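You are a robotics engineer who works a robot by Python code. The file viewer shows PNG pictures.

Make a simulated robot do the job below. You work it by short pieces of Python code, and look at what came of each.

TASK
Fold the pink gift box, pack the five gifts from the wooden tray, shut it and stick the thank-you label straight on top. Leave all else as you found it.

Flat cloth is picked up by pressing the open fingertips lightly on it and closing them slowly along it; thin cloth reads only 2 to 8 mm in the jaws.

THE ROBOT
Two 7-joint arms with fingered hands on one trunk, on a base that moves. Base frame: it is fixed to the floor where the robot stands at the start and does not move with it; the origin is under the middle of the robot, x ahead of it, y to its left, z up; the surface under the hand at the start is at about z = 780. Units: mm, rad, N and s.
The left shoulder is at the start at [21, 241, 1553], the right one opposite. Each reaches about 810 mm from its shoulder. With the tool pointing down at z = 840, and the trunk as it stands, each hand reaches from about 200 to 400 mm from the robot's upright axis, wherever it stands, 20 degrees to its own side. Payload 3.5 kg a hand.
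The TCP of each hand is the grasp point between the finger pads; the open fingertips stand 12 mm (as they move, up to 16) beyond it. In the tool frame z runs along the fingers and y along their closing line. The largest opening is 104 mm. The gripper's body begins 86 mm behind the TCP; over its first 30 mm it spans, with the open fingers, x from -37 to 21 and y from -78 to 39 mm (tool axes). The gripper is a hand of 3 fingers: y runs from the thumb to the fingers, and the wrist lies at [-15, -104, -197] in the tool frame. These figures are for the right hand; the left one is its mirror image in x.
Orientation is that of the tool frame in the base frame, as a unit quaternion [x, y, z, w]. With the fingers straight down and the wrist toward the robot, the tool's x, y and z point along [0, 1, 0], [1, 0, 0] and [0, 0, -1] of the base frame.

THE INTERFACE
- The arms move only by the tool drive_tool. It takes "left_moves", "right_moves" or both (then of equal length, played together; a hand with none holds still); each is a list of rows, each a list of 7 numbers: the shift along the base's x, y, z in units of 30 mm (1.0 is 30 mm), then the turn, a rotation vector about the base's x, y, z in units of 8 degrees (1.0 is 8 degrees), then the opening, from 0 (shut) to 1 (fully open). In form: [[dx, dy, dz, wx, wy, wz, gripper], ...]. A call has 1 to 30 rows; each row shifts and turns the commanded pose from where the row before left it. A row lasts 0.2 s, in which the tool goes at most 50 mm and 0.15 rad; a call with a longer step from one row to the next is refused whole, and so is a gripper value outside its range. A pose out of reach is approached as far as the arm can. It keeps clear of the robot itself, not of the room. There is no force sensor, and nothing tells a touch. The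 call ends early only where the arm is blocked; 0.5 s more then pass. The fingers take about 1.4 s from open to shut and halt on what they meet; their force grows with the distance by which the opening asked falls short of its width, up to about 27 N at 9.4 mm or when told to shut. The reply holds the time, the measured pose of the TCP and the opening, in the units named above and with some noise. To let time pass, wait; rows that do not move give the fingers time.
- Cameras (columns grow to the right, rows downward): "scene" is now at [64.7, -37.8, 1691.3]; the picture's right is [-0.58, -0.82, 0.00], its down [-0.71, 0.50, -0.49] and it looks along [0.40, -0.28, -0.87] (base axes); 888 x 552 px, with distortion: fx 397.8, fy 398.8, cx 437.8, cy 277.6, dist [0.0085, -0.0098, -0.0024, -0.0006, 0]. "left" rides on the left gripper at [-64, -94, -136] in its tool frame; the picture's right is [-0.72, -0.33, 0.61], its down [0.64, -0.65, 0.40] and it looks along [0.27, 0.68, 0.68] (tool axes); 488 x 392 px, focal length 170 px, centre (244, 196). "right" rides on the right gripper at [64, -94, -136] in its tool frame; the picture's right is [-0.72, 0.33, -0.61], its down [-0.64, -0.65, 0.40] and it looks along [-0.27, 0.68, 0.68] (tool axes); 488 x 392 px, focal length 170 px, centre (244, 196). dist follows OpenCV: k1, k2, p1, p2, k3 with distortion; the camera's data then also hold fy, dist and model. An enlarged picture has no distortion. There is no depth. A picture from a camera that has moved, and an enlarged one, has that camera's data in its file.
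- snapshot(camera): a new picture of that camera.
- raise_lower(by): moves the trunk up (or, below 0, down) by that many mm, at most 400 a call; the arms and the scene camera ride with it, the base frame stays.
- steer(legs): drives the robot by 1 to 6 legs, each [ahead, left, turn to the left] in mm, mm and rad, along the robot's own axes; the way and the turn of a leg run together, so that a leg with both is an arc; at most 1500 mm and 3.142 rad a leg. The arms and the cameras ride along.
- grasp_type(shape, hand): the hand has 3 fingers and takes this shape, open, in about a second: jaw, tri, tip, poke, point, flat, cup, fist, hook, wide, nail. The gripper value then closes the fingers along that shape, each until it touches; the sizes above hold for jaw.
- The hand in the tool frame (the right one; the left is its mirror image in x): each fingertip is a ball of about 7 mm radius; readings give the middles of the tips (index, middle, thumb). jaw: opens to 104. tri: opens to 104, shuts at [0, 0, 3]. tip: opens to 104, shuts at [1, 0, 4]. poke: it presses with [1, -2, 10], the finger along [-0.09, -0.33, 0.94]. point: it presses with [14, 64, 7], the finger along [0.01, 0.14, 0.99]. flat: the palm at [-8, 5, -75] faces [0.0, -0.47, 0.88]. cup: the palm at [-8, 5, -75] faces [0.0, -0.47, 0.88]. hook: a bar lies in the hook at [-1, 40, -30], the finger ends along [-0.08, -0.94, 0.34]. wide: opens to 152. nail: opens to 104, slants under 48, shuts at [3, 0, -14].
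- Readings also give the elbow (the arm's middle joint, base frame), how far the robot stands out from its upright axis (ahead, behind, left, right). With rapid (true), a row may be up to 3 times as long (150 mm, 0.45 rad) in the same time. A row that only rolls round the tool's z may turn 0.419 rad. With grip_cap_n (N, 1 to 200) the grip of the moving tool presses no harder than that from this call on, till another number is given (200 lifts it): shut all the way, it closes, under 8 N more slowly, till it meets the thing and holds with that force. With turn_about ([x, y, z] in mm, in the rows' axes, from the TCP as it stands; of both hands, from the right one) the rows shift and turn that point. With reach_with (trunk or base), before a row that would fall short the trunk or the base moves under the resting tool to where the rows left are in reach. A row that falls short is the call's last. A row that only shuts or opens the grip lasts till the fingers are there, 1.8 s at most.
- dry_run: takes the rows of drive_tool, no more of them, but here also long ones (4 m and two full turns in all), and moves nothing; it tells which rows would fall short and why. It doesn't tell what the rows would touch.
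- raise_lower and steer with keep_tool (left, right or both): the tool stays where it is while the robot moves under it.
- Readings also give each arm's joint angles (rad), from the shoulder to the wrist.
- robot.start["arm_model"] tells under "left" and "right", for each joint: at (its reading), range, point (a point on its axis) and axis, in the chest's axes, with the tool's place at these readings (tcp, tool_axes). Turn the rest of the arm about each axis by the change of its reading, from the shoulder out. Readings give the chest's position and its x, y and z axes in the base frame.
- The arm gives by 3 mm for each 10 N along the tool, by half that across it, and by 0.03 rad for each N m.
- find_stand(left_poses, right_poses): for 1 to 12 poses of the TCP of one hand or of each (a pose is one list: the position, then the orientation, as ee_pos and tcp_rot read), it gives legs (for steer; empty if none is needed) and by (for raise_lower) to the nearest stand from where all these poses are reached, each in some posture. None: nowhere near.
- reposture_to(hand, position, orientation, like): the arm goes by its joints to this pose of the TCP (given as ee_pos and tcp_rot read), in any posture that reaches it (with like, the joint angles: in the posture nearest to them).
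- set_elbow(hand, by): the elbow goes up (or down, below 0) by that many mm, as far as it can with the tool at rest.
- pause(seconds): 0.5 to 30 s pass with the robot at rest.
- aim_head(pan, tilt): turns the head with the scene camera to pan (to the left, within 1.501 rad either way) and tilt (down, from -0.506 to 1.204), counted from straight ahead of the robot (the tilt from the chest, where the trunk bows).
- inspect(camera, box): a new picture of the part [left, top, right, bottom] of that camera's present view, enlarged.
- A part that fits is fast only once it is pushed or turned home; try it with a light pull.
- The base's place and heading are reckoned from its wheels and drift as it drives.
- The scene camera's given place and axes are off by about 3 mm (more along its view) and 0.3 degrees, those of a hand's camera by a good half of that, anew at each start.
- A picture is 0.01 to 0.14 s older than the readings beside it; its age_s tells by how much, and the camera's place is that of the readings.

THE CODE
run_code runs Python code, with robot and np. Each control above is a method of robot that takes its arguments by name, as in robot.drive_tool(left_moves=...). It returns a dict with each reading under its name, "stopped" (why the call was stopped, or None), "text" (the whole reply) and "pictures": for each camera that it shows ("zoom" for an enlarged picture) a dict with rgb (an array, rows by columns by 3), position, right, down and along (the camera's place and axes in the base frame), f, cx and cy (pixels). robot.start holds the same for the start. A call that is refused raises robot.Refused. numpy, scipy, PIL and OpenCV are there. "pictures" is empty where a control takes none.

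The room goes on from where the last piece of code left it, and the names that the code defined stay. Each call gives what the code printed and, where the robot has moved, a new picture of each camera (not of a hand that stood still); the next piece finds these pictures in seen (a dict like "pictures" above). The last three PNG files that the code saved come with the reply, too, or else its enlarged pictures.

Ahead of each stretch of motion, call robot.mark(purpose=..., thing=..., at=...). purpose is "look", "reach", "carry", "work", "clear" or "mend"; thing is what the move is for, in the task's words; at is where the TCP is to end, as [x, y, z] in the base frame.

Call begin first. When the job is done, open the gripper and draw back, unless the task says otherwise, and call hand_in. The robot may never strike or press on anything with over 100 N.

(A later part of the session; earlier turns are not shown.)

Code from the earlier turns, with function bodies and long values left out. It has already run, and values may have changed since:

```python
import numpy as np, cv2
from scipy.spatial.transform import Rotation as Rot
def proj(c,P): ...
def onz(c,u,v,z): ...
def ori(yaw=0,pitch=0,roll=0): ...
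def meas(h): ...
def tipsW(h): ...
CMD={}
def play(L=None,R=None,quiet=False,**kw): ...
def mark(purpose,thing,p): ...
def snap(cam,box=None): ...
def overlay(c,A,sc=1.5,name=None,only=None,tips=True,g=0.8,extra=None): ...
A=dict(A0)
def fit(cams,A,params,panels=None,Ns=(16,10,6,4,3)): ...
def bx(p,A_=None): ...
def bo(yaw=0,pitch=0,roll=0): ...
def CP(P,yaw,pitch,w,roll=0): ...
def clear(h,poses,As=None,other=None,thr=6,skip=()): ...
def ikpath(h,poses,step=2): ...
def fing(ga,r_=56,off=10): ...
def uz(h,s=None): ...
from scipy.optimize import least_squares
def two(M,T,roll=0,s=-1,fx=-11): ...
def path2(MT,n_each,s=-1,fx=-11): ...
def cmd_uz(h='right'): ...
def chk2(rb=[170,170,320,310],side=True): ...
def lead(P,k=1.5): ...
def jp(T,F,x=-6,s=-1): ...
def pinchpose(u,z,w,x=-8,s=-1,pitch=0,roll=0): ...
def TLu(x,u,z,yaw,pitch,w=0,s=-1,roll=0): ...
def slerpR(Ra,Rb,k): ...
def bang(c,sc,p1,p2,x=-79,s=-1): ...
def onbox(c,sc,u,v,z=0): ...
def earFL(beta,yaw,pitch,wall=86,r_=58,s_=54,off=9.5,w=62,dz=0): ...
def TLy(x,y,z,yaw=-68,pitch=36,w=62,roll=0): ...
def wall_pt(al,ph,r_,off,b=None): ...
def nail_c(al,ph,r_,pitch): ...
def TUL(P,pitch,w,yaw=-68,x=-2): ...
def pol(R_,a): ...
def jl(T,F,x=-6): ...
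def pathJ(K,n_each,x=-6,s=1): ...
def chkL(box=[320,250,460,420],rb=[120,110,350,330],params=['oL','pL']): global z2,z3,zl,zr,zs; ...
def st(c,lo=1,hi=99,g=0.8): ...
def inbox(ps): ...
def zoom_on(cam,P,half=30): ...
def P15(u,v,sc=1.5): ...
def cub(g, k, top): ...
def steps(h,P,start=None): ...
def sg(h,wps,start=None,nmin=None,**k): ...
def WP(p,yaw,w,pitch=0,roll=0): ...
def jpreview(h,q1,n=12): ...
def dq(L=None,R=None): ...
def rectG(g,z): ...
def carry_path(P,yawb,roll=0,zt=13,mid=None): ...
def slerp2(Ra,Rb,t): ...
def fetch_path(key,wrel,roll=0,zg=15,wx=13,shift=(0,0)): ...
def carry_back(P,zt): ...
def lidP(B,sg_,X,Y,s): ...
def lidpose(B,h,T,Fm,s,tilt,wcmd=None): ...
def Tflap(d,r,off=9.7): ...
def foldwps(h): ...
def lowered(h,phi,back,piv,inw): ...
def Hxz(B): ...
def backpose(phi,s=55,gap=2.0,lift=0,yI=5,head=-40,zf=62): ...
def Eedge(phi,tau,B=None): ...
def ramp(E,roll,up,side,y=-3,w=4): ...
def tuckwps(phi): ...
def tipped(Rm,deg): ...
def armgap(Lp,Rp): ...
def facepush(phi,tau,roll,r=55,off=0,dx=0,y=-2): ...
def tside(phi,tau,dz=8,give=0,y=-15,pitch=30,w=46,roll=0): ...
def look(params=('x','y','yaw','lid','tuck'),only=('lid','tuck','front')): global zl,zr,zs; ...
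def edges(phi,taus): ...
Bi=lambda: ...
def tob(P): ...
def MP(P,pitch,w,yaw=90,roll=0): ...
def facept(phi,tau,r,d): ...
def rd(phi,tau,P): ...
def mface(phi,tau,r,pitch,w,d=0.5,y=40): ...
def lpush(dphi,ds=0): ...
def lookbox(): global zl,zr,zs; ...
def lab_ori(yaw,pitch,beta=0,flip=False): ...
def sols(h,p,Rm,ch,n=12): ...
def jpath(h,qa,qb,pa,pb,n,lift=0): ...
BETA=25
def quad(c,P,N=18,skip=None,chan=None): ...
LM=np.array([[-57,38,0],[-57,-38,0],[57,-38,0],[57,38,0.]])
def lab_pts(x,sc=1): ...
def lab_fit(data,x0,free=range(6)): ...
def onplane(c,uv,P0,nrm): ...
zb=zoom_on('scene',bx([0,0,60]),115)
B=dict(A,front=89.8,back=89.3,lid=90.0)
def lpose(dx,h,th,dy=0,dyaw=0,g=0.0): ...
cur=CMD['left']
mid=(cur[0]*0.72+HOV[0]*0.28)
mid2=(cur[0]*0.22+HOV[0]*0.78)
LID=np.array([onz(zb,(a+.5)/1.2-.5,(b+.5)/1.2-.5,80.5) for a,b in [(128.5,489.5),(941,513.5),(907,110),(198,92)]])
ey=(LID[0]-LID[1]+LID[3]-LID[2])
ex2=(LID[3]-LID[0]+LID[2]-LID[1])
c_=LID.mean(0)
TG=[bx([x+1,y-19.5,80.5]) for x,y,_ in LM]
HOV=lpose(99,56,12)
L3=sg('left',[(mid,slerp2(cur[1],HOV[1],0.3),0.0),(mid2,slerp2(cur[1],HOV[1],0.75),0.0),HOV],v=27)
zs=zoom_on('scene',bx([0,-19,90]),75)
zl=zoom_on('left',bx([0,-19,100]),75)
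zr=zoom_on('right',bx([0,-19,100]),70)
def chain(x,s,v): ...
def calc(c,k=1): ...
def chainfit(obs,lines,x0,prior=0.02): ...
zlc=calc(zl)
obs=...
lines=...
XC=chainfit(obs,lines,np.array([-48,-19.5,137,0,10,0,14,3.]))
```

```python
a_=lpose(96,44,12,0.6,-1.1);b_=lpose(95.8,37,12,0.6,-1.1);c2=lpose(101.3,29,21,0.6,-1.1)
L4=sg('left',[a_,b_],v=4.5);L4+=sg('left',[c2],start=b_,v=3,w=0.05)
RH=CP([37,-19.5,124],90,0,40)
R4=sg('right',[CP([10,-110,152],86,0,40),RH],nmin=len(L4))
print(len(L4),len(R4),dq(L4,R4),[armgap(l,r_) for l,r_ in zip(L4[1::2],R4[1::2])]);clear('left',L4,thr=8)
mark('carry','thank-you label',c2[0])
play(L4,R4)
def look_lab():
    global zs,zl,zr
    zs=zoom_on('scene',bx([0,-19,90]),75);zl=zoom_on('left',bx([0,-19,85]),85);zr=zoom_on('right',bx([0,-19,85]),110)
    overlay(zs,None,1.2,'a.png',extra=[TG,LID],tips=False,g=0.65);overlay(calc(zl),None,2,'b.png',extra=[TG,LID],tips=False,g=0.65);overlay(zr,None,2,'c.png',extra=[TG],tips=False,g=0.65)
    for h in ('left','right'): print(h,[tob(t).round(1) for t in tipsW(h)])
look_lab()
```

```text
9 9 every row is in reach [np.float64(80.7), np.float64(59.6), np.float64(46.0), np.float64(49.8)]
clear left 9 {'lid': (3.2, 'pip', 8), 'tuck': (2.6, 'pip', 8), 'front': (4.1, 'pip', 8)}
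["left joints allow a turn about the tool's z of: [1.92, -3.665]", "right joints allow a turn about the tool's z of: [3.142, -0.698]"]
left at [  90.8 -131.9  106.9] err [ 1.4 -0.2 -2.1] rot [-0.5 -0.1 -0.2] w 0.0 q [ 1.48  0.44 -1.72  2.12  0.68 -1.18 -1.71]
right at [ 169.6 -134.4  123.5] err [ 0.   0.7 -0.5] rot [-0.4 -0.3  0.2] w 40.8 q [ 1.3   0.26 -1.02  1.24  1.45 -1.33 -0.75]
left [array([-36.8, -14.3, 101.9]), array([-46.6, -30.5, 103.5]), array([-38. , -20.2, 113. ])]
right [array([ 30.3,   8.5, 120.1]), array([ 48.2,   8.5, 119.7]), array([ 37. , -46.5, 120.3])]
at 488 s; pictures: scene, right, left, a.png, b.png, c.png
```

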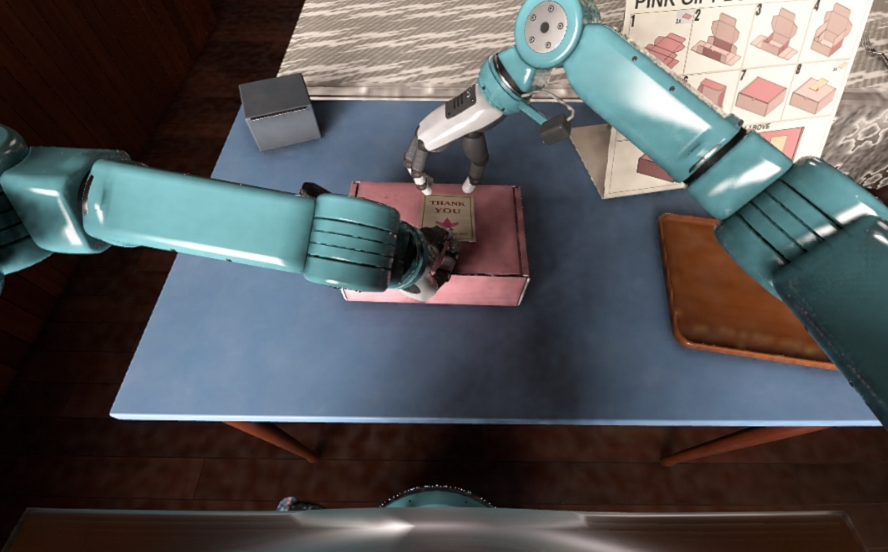

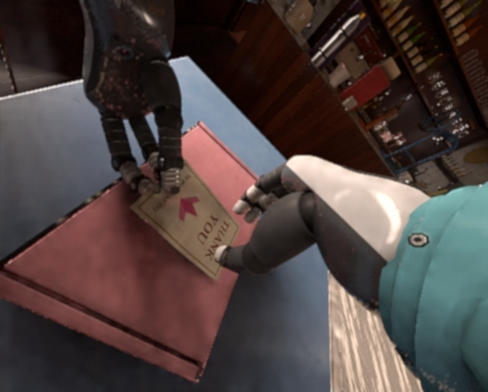

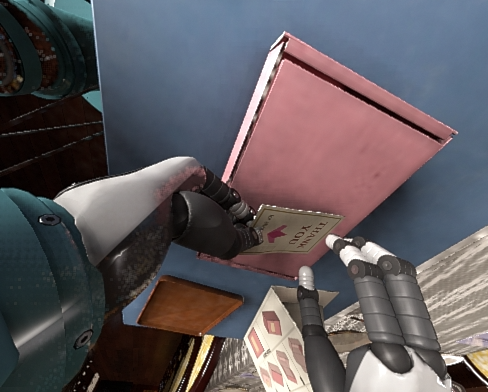

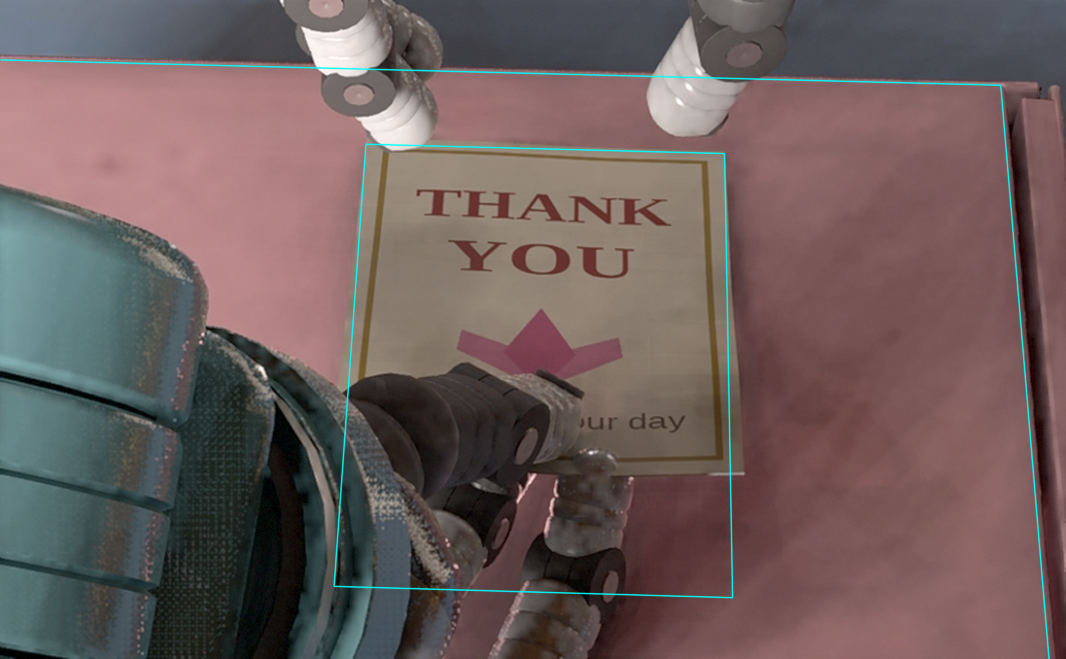

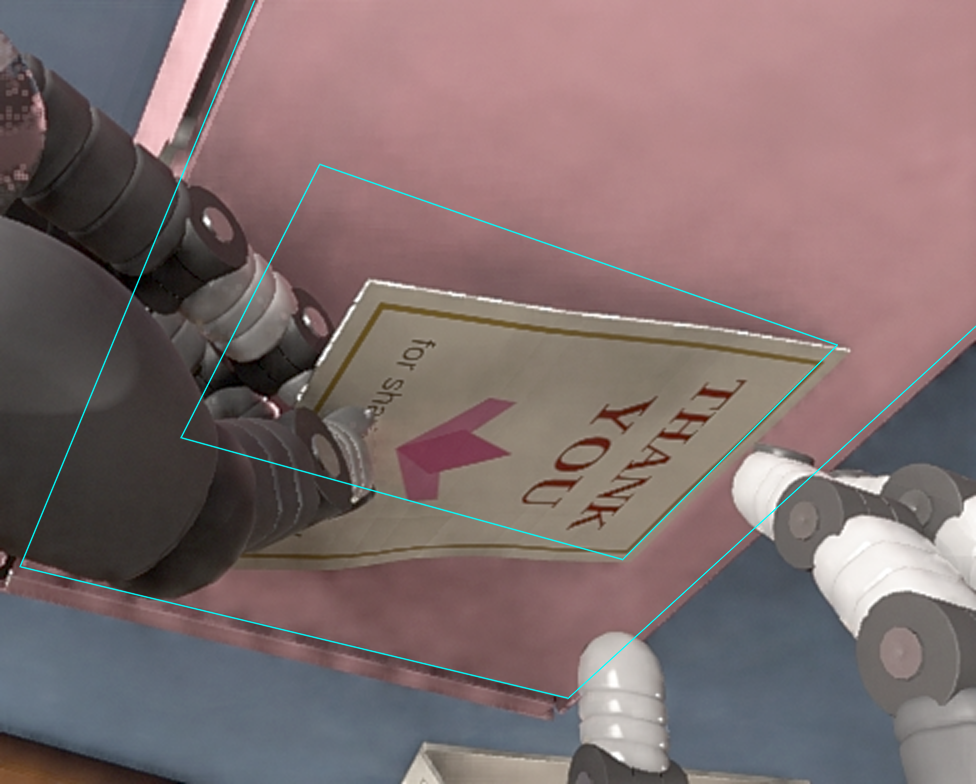

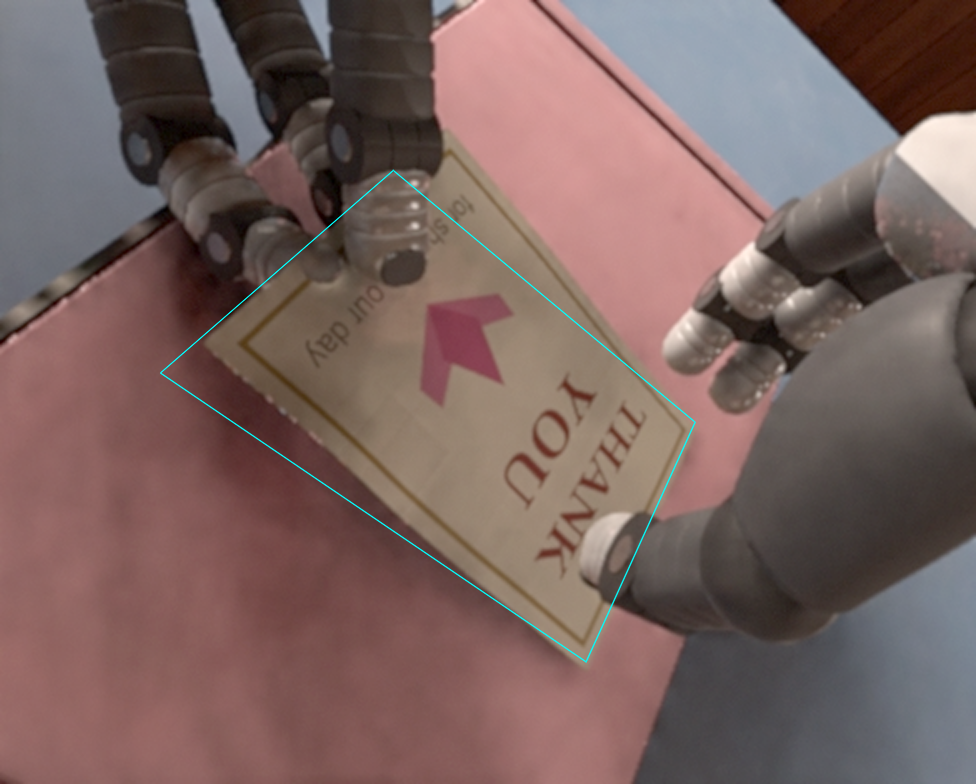

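```python
zlc=calc(zl)
obs=[(zs,1.2,(367,139),114,38),(zs,1.2,(725,151),114,-38),(zs,1.2,(745,474),0,-38),(zlc,2,(370,280),0,38),(zlc,2,(851,349),114,38)]
lines=[(zs,1.2,(345,330),(0,38),(38,38)),(zs,1.2,(739,360),(0,-38),(38,-38)),(zs,1.2,(560,474),(0,38),(0,-38)),(zlc,2,(520,298),(0,38),(38,38)),(zlc,2,(660,317),(38,38),(76,38)),(zlc,2,(300,569),(0,-38),(38,-38))]
XC=chainfit(obs,lines,np.array([-50,-19.5,110,0,14,0,3,-4.]))
for s in (0,38,76,114): print(s,[tob(chain(XC,s,v)).round(1) for v in (38,-38)])
assert abs(XC[3])<1.2
R5=sg('right',[CP([38,-19.5,101],90,0,40)],v=12);R5+=sg('right',[CP([38,-19.5,88],90,0,40)],start=R5[-1],v=3.3);R5+=[R5[-1]]
print(dq(None,R5))
mark('work','thank-you label',R5[-1][0])
play(None,R5)
look_lab()
```

```text
x [-49.2 -19.3 110.2  -0.2  13.   -0.    8.2  -9.2] res [-0.  -0.6 -0.1 -1.  -0.3  0.2 -0.3 -0.2 -1.3 -0.4  0.4  0.2  0.9 -1.2 -0.1  1.2]
0 [array([-49.1,  18.7, 110.2]), array([-49.3, -57.3, 110.2])]
38 [array([-12. ,  18.6, 101.6]), array([-12.3, -57.4, 101.6])]
76 [array([23.4, 18.5, 87.9]), array([ 23.2, -57.5,  87.9])]
114 [array([60.6, 18.3, 80. ]), array([ 60.3, -57.7,  80.1])]
every row is in reach
["right joints allow a turn about the tool's z of: [3.142, -0.698]"]
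left at [  91.1 -131.7  106.5] err [ 1.8  0.1 -2.5] rot [-0.5 -0.1 -0.2] w 0.0 q [ 1.48  0.44 -1.72  2.12  0.68 -1.18 -1.71]
right at [ 170.3 -134.1   90.1] err [-0.3  1.1  2.1] rot [-0.1 -0.3  0. ] w 41.3 q [ 1.24  0.26 -1.03  1.21  1.43 -1.28 -0.81]
left [array([-36.5, -14. , 101.5]), array([-44.4, -30.3, 103.8]), array([-37.7, -19.9, 112.6])]
right [array([30.1,  8. , 85.6]), array([48.5,  8.9, 87.3]), array([ 38. , -47.6,  87.8])]
at 490 s; pictures: scene, right, a.png, b.png, c.png
```

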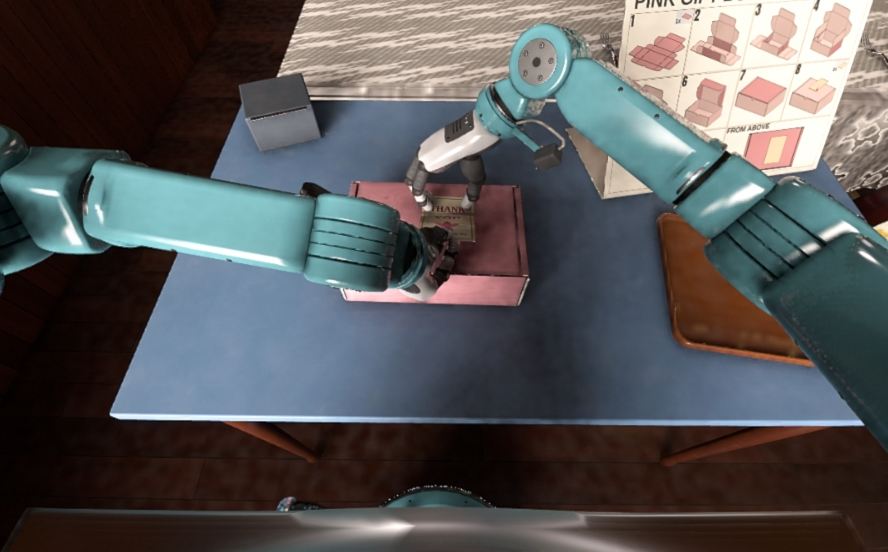

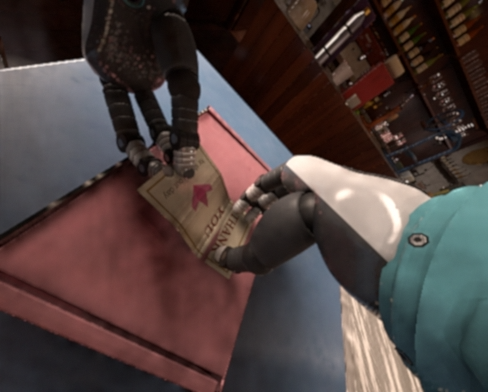

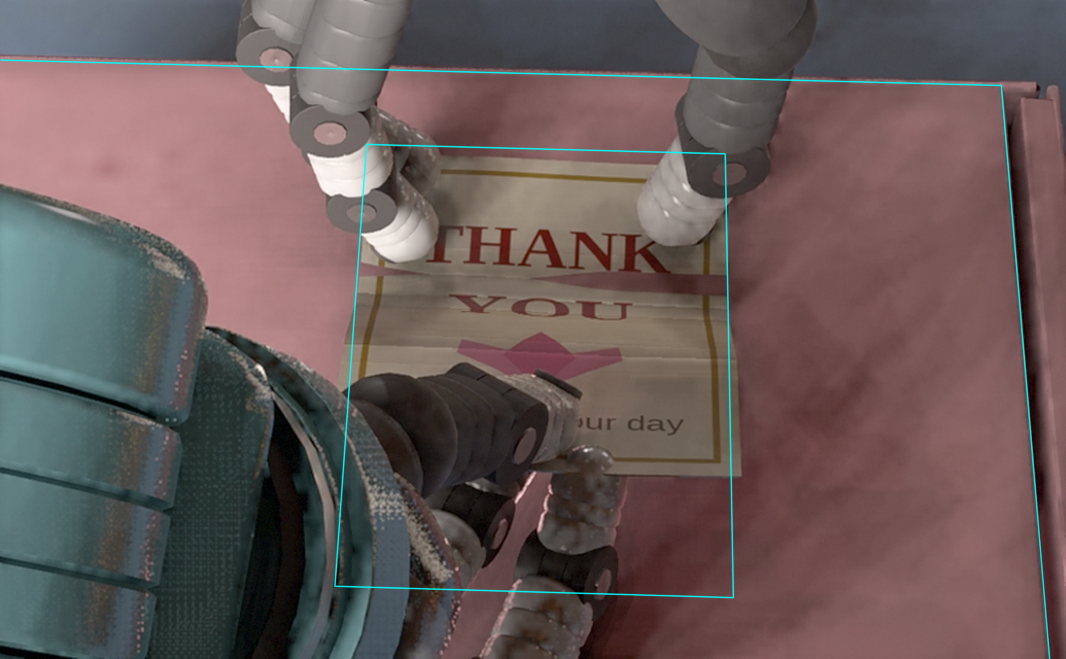

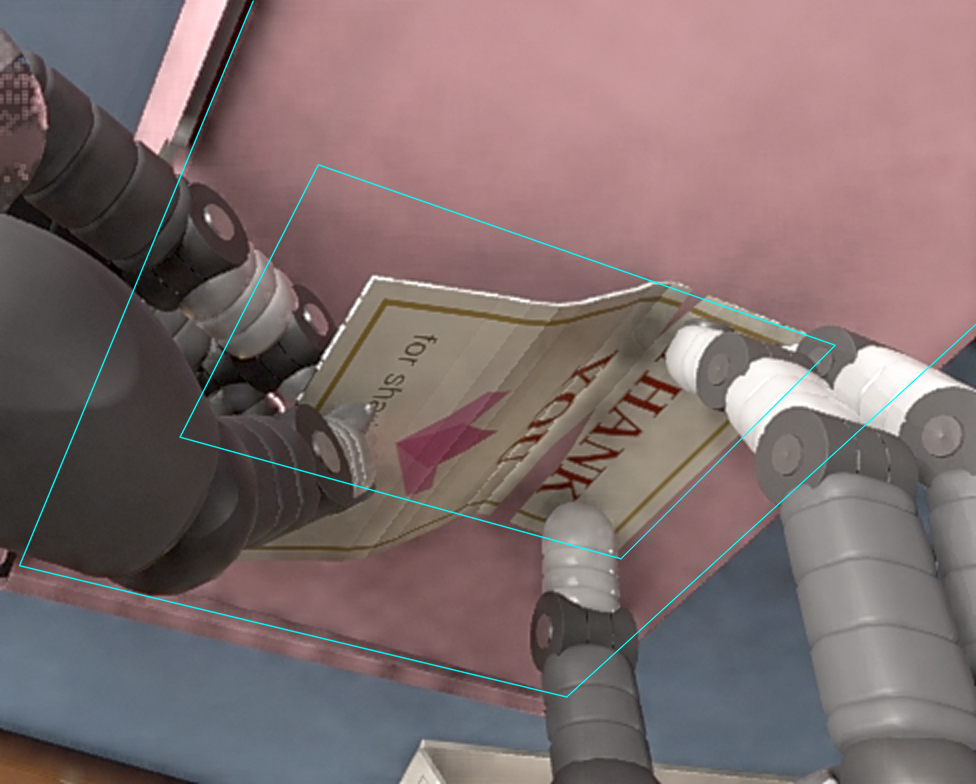

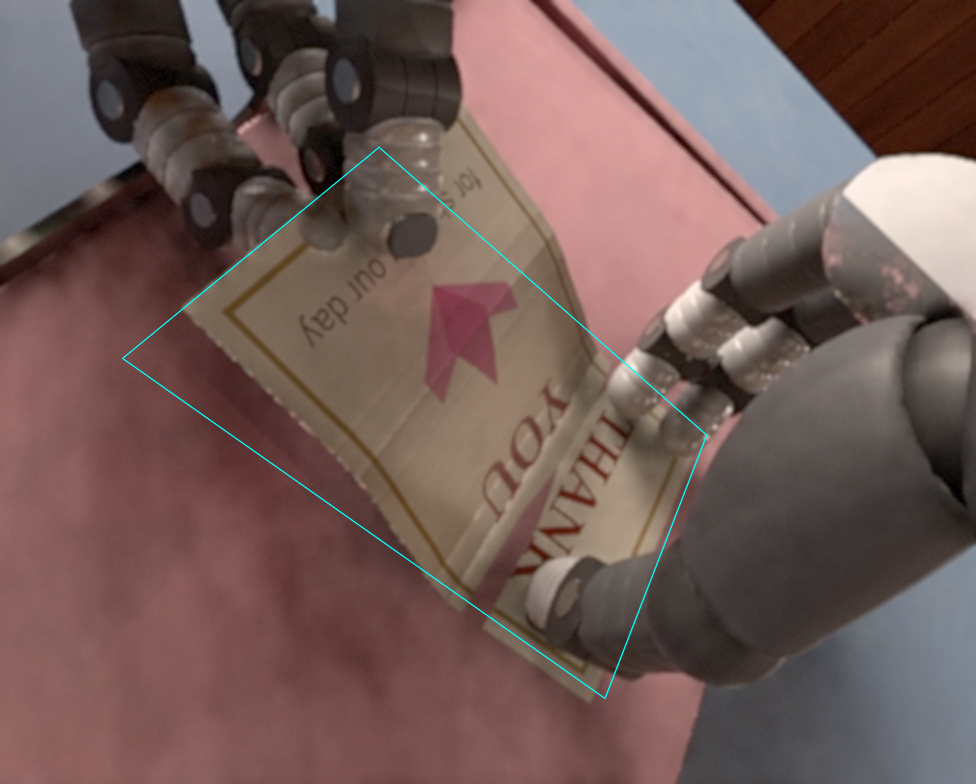

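```python
o1=lpose(101.3,30.5,21,0.6,-1.1,8/104);o2=lpose(101.8,32,21,0.6,-1.1,14/104)
L5=[o1,o2,o2]
L5+=sg('left',[lpose(114,34,21,0.6,-1.1,15/104)+(5,),lpose(142,38,21,2,-1.1,20/104)+(10,)],start=o2)
REST_L=(np.array([135,150,170.]),ori(18,69)@Rot.from_euler('z',180,degrees=True).as_matrix()@Rot.from_euler('y',BETA,degrees=True).as_matrix(),1.0)
m_=lpose(150,66,21,45,3,40/104)
L5+=sg('left',[m_,REST_L],start=L5[-1],v=30)
print(len(L5),dq(L5,None),steps('left',L5));clear('left',L5,thr=12);ikpath('left',L5)
```

```text
20 every row is in reach (np.float64(34.23346974164253), 0.03838148328984561)
clear left 20 {'front': (2.8, 'pip', 1), 'lid': (2.4, 'pip', 2), 'tuck': (1.9, 'pip', 0)}
ik left max err 4.5 q end [ 1.73  1.24 -1.76  2.27  0.98 -1.   -1.98] elbow [-179.  398.  377.]
at 490 s; pictures: scene
```

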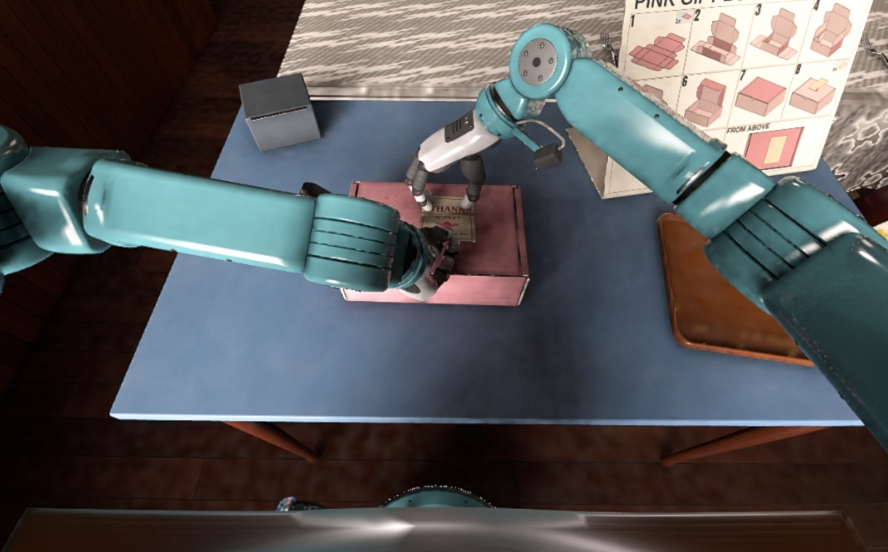

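```python
L5=[o1,o2,o2]+sg('left',[lpose(114,34,21,0.6,-1.1,15/104)+(5,),lpose(140,38,21,2,-1.1,20/104)+(10,)],start=o2)
mark('clear','thank-you label',L5[-1][0])
play(L5,None)
look_lab()
```

```text
["left joints allow a turn about the tool's z of: [1.047, -3.491]"]
left at [  51.4 -128.3  115.1] err [ 0.7  0.7 -2.9] rot [-0.5 -0.2 -0.2] w 21.8 q [ 1.47  0.44 -1.73  2.26  0.64 -1.29 -1.61]
right at [ 169.9 -134.1   90.6] err [-0.7  1.1  2.6] rot [-0.  -0.4  0. ] w 40.5 q [ 1.24  0.26 -1.03  1.21  1.43 -1.28 -0.8 ]
left [array([-81.1, -13. ,  96.8]), array([-88.7, -28.3,  99.1]), array([-72.8, -17.9, 131.2])]
right [array([31.8,  9.3, 86.2]), array([48.6,  8.4, 86.6]), array([ 37.9, -46.4,  87.8])]
at 493 s; pictures: scene, left, a.png, b.png, c.png
```

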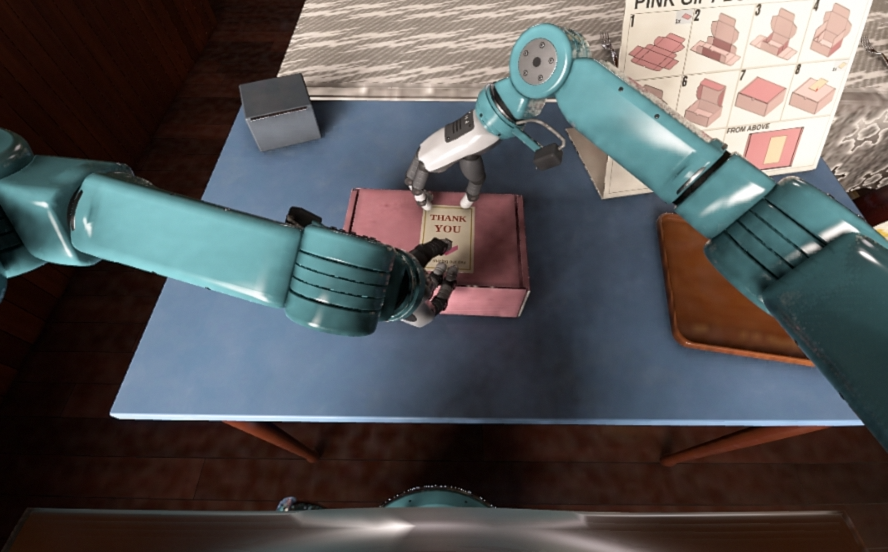

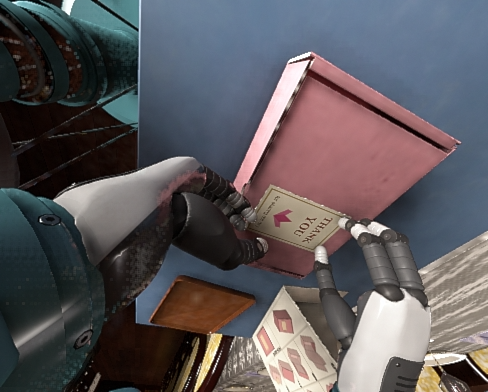

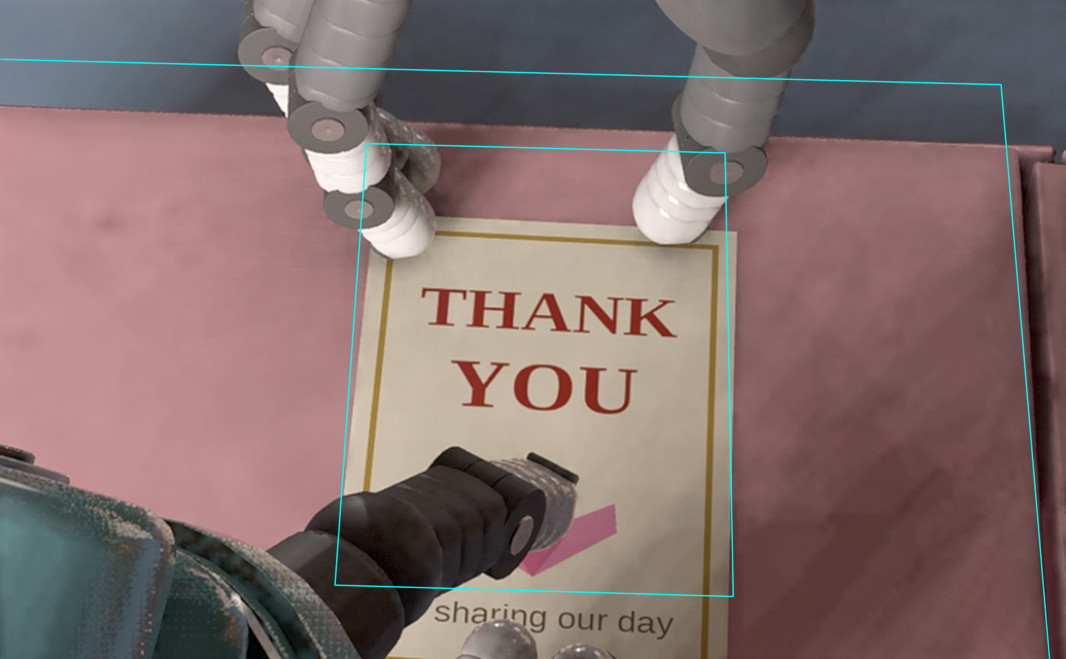

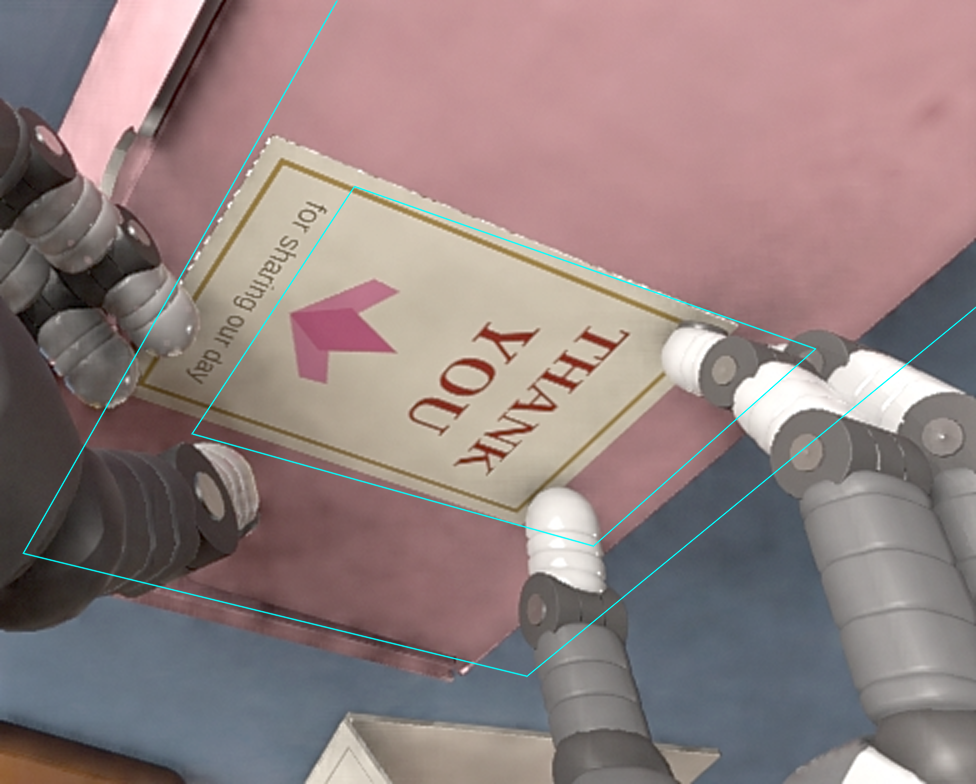

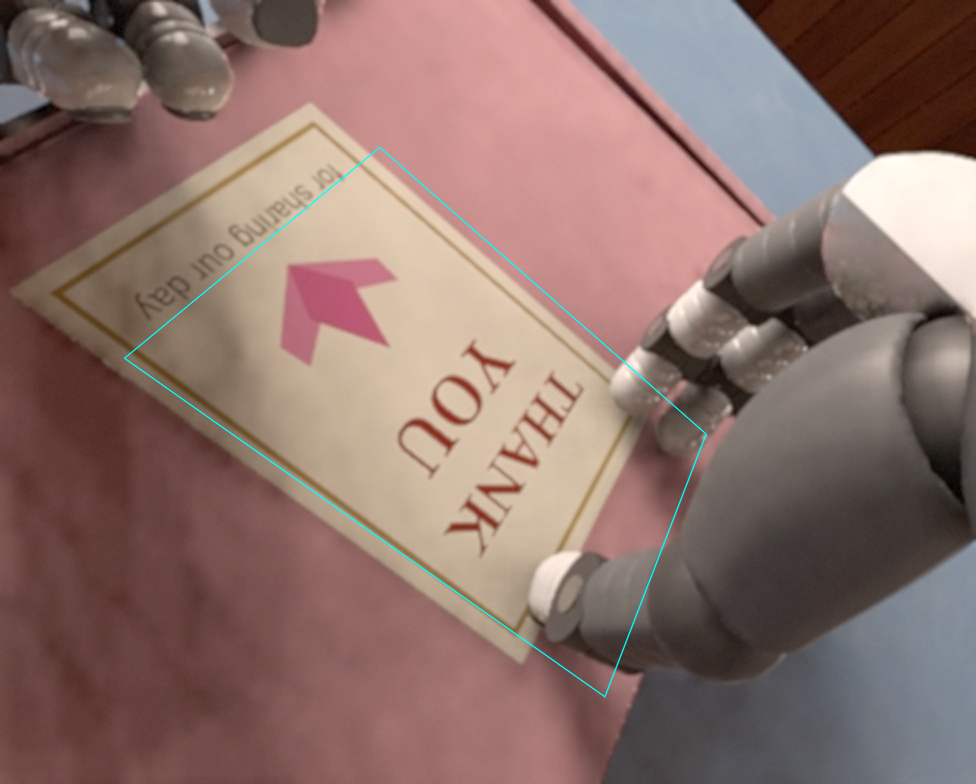

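```python
zb=zoom_on('scene',bx([-18,0,70]),118);overlay(zb,None,1.2,'a.png',tips=False,g=0.65)
f=lambda c,a,b,sc=1.2:onz(c,(a+.5)/sc-.5,(b+.5)/sc-.5,80.5)
e=[f(zs,5,105),f(zs,1015,145)];l=[f(zs,440,216),f(zs,737,232),f(zs,728,655)]
ang=lambda a,b:np.degrees(np.arctan2((a-b)[1],(a-b)[0]))
print('lid back',np.round(e,1),ang(e[0],e[1])-90,'label far',np.round(l,1),ang(l[0],l[1])-90,'side',ang(l[1],l[2]))
zl2=zoom_on('left',bx([-18,20,70]),135);overlay(zl2,None,2,'b.png',tips=False,g=0.65)
```

```text
lid back [[ 202.9  -20.3   80.5]
 [ 191.5 -235.6   80.5]] -3.0204790353426745 label far [[ 171.4 -113.6   80.5]
 [ 167.1 -175.3   80.5]
 [  61.9 -168.4   80.5]] -4.037508272573575 side -3.7974269583437823
at 493 s; pictures: a.png, b.png
```

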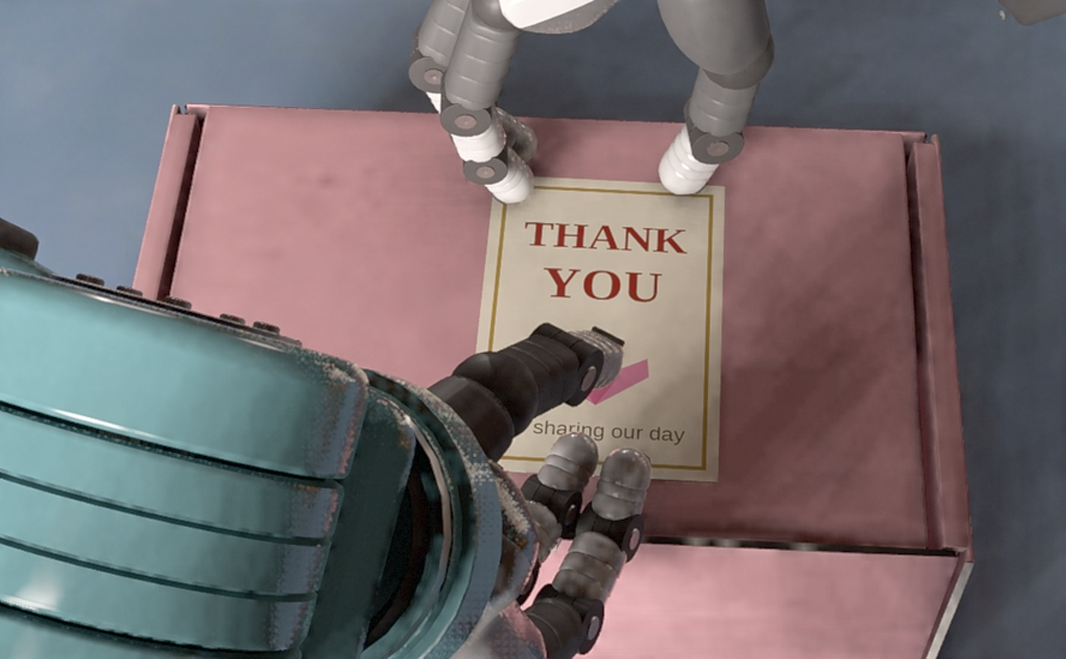

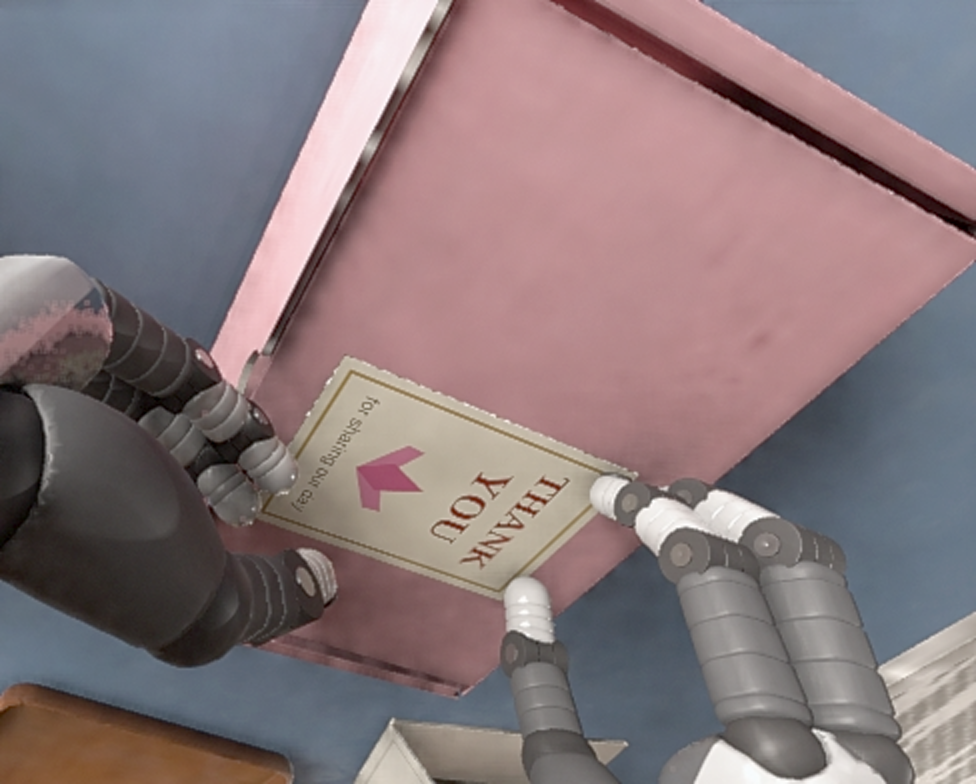

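```python
ly=-3.85;ul=np.array([np.cos(np.radians(ly)),np.sin(np.radians(ly)),0]);vl=np.array([-ul[1],ul[0],0]);LCEN=l[1]-57*ul+38*vl;print(LCEN)
cur=CMD['left']
L6=sg('left',[(cur[0]+[2,30,26],cur[1],36/104),(cur[0]+[45,130,50],slerp2(cur[1],REST_L[1],0.5),0.7),REST_L],v=30)
A.update(x=A['x']-16.5,y=A['y']+0.5,yaw=-3.05)
def rp(s,z,w=40): P=LCEN+(s-2.5)*ul;return WP([P[0],P[1],z],90+ly,w)
pr=CMD['right']
R6=[(pr[0]+[0,0,5],pr[1],pr[2]),(pr[0]+[-3,0,11],pr[1],pr[2])]
R6+=sg('right',[rp(22,103,36),rp(3,100,32)],start=R6[-1],v=16)
R6+=[rp(0,95,32),rp(0,91,32),rp(0,88.5,32),rp(0,87,32),rp(0,87,32)]
print(len(L6),len(R6),dq(L6,R6),[armgap(a,b) for a,b in zip(L6[1::2],R6[1::2])]);clear('left',L6,other=R6,thr=12)
```

```text
[ 112.76 -133.59   80.5 ]
11 11 every row is in reach [np.float64(74.4), np.float64(61.5), np.float64(80.0), np.float64(128.2), np.float64(181.0)]
clear left 11 {}
at 493 s; pictures: scene
```

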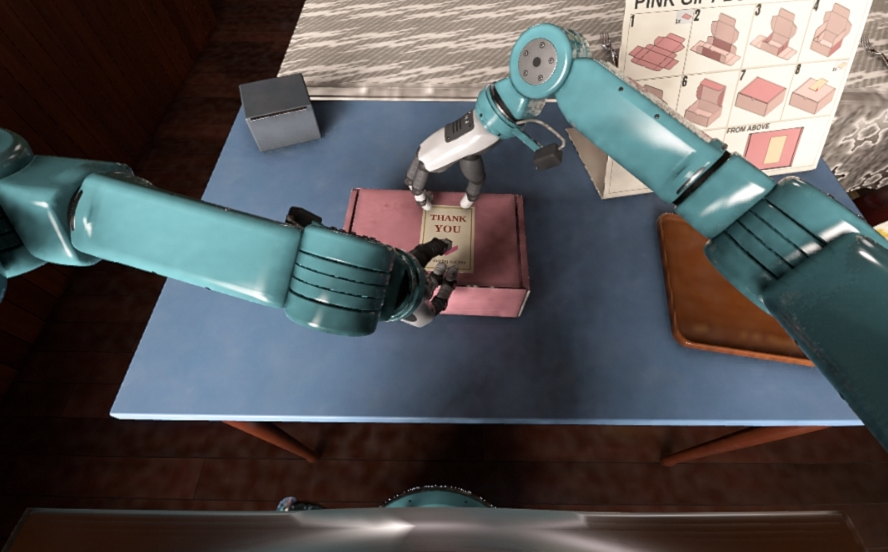

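```python
mark('work','thank-you label',R6[-1][0])
play(L6,R6)
zb=zoom_on('scene',bx([0,0,70]),118);overlay(zb,None,1.2,'a.png',tips=False,g=0.7)
print([tob(t).round(1) for t in tipsW('right')])
```

```text
["left joints allow a turn about the tool's z of: [2.094, -1.047]", "right joints allow a turn about the tool's z of: [1.92, -1.571]"]
left at [137.  148.1 169.2] err [ 2.  -1.9 -0.8] rot [-0.2  0.  -0.3] w 96.4 q [ 1.62  1.24 -1.64  2.27  0.97 -1.02 -2.  ]
right at [ 111.1 -134.3   88.3] err [ 0.8 -0.9  1.3] rot [-0.1 -0.3  0.2] w 31.9 q [ 1.16  0.39 -1.06  1.57  1.35 -1.24 -0.55]
[array([-10.4,   1.9,  83.6]), array([ 6.4,  1.1, 84.1]), array([ -4.7, -44.7,  85.5])]
at 496 s; pictures: scene, right, left, a.png
```

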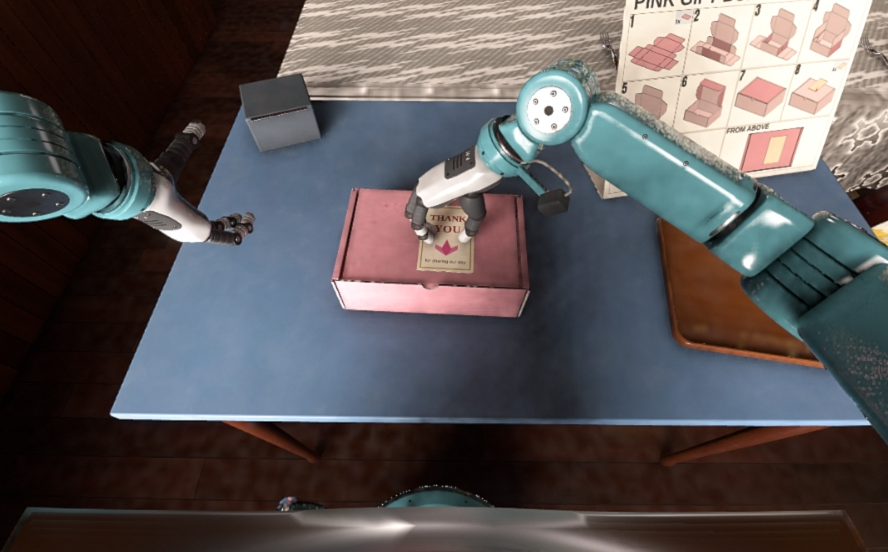

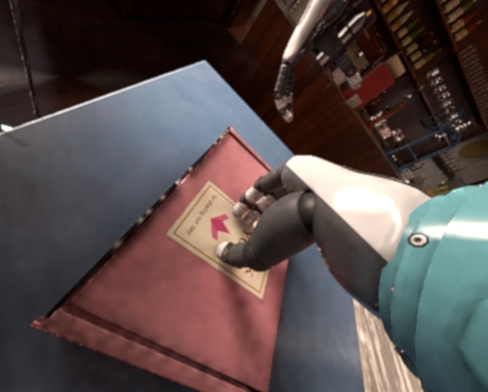

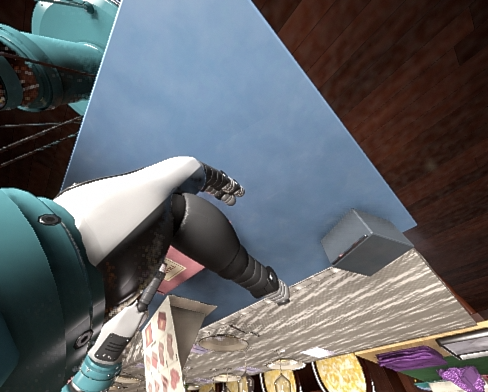

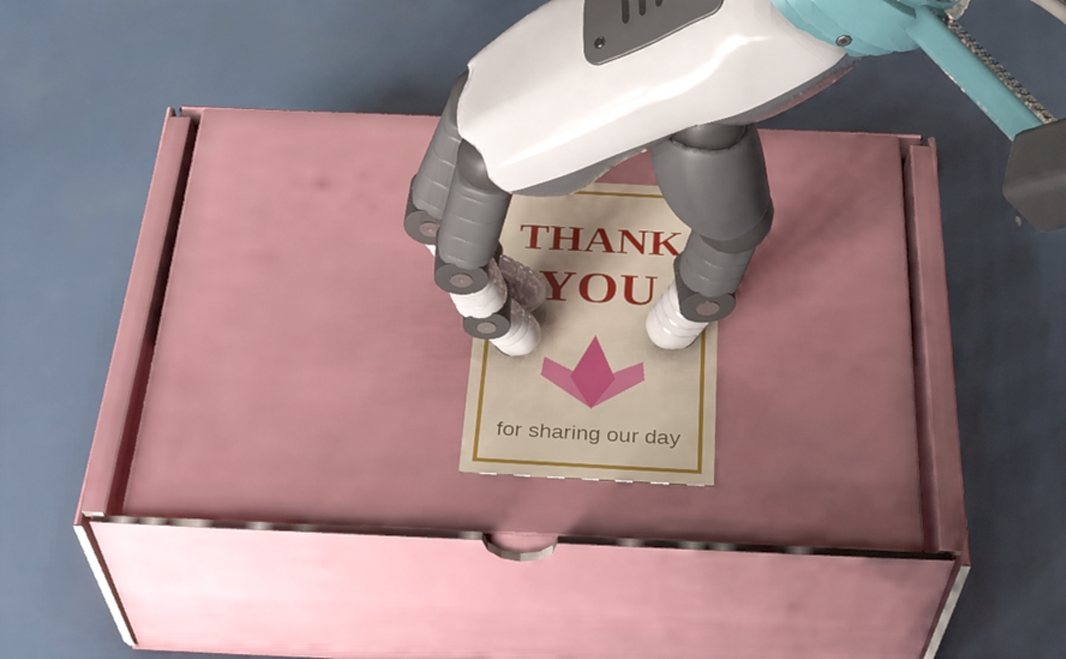

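```python
R7=[rp(0,92,32),rp(-3,98,34)]+sg('right',[rp(-20,101,38),rp(-37,98,40)],start=rp(-3,98,34),v=18)+[rp(-39,93,40),rp(-39,89,40),rp(-39,86,40),rp(-39,84,40),rp(-39,84,40)]
print(dq(None,R7))
mark('work','thank-you label',R7[-1][0])
play(None,R7)
zb=zoom_on('scene',bx([0,0,70]),118);overlay(zb,None,1.2,'a.png',tips=False,g=0.7)
zr=zoom_on('right',bx([-30,-19,80]),100);overlay(zr,None,2,'b.png',tips=False,g=0.7)
print([tob(t).round(1) for t in tipsW('right')])
```

```text
every row is in reach
["right joints allow a turn about the tool's z of: [1.745, -2.618]"]
left at [137.  148.3 169.1] err [ 2.  -1.7 -0.9] rot [-0.1 -0.2 -0. ] w 96.1 q [ 1.62  1.24 -1.64  2.27  0.97 -1.02 -2.  ]
right at [  71.9 -130.2   87.7] err [0.5 0.6 3.7] rot [-0.3 -0.3  0.2] w 40.6 q [ 1.1   0.44 -1.08  1.75  1.29 -1.24 -0.42]
[array([-49.7,   8.2,  83.6]), array([-32.8,   6.6,  85. ]), array([-44.3, -47.5,  84.4])]
at 501 s; pictures: scene, right, a.png, b.png
```

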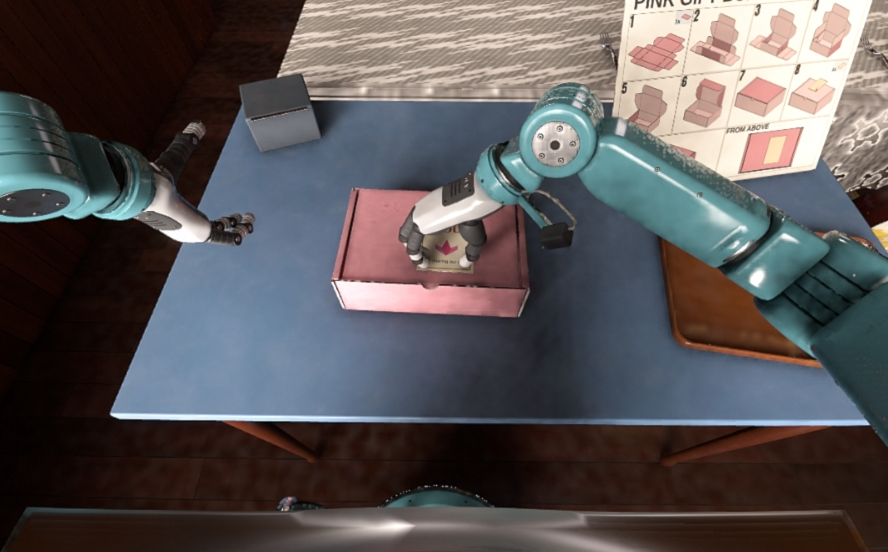

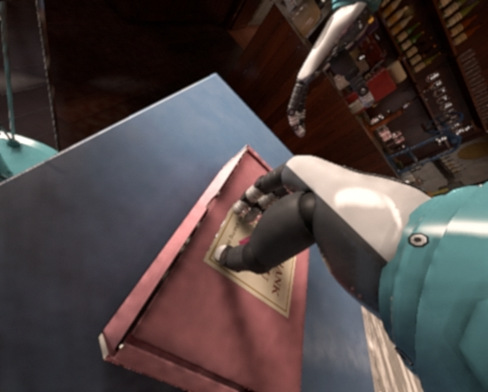

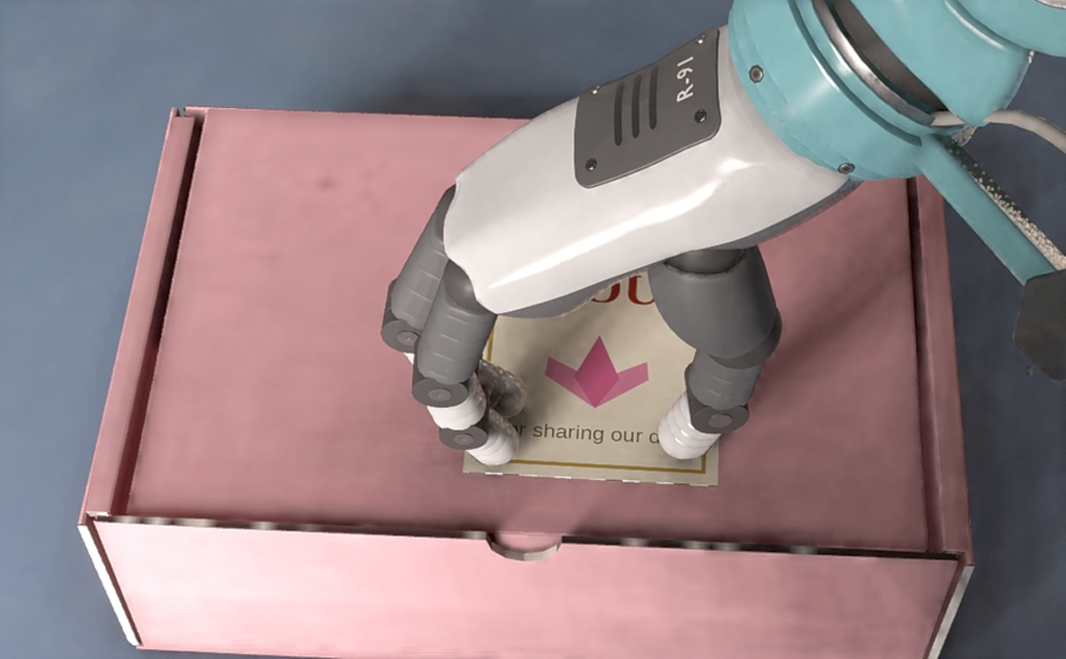

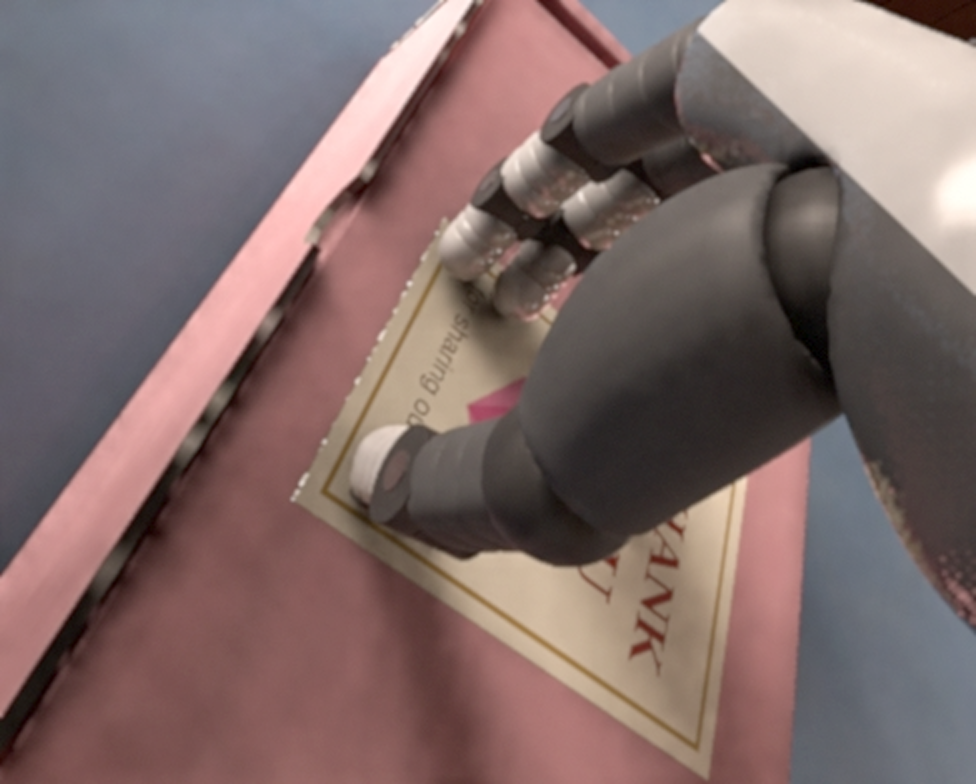

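```python
R8=[rp(-39,92,40),rp(-39,104,42)]
R8+=sg('right',[WP([62,-165,150],84,66),WP([30,-330,190],70,104)],start=R8[-1],v=32);R8+=[R8[-1]]
print(len(R8),dq(None,R8));clear('right',R8[2:],thr=15)
mark('clear','gift box',R8[-1][0])
play(None,R8,grip_cap_n=200)
zb=zoom_on('scene',bx([0,0,55]),122);overlay(zb,None,1.2,'a.png',tips=False,g=0.8)
zr=zoom_on('right',bx([0,0,60]),105);overlay(zr,None,2,'b.png',tips=False,g=0.8)
```

```text
11 every row is in reach
clear right 9 {}
["right joints allow a turn about the tool's z of: [1.047, -3.142]"]
left at [137.4 148.4 168.9] err [ 2.4 -1.6 -1.1] rot [-0.2  0.  -0.1] w 96.1 q [ 1.62  1.25 -1.64  2.27  0.98 -1.02 -2.  ]
right at [  29.8 -332.1  189.1] err [-0.2 -2.1 -0.9] rot [-0.2 -0.3  0.3] w 98.7 q [ 1.03  1.13 -0.73  2.17  1.64 -1.27 -0.33]
at 507 s; pictures: scene, right, a.png, b.png
```

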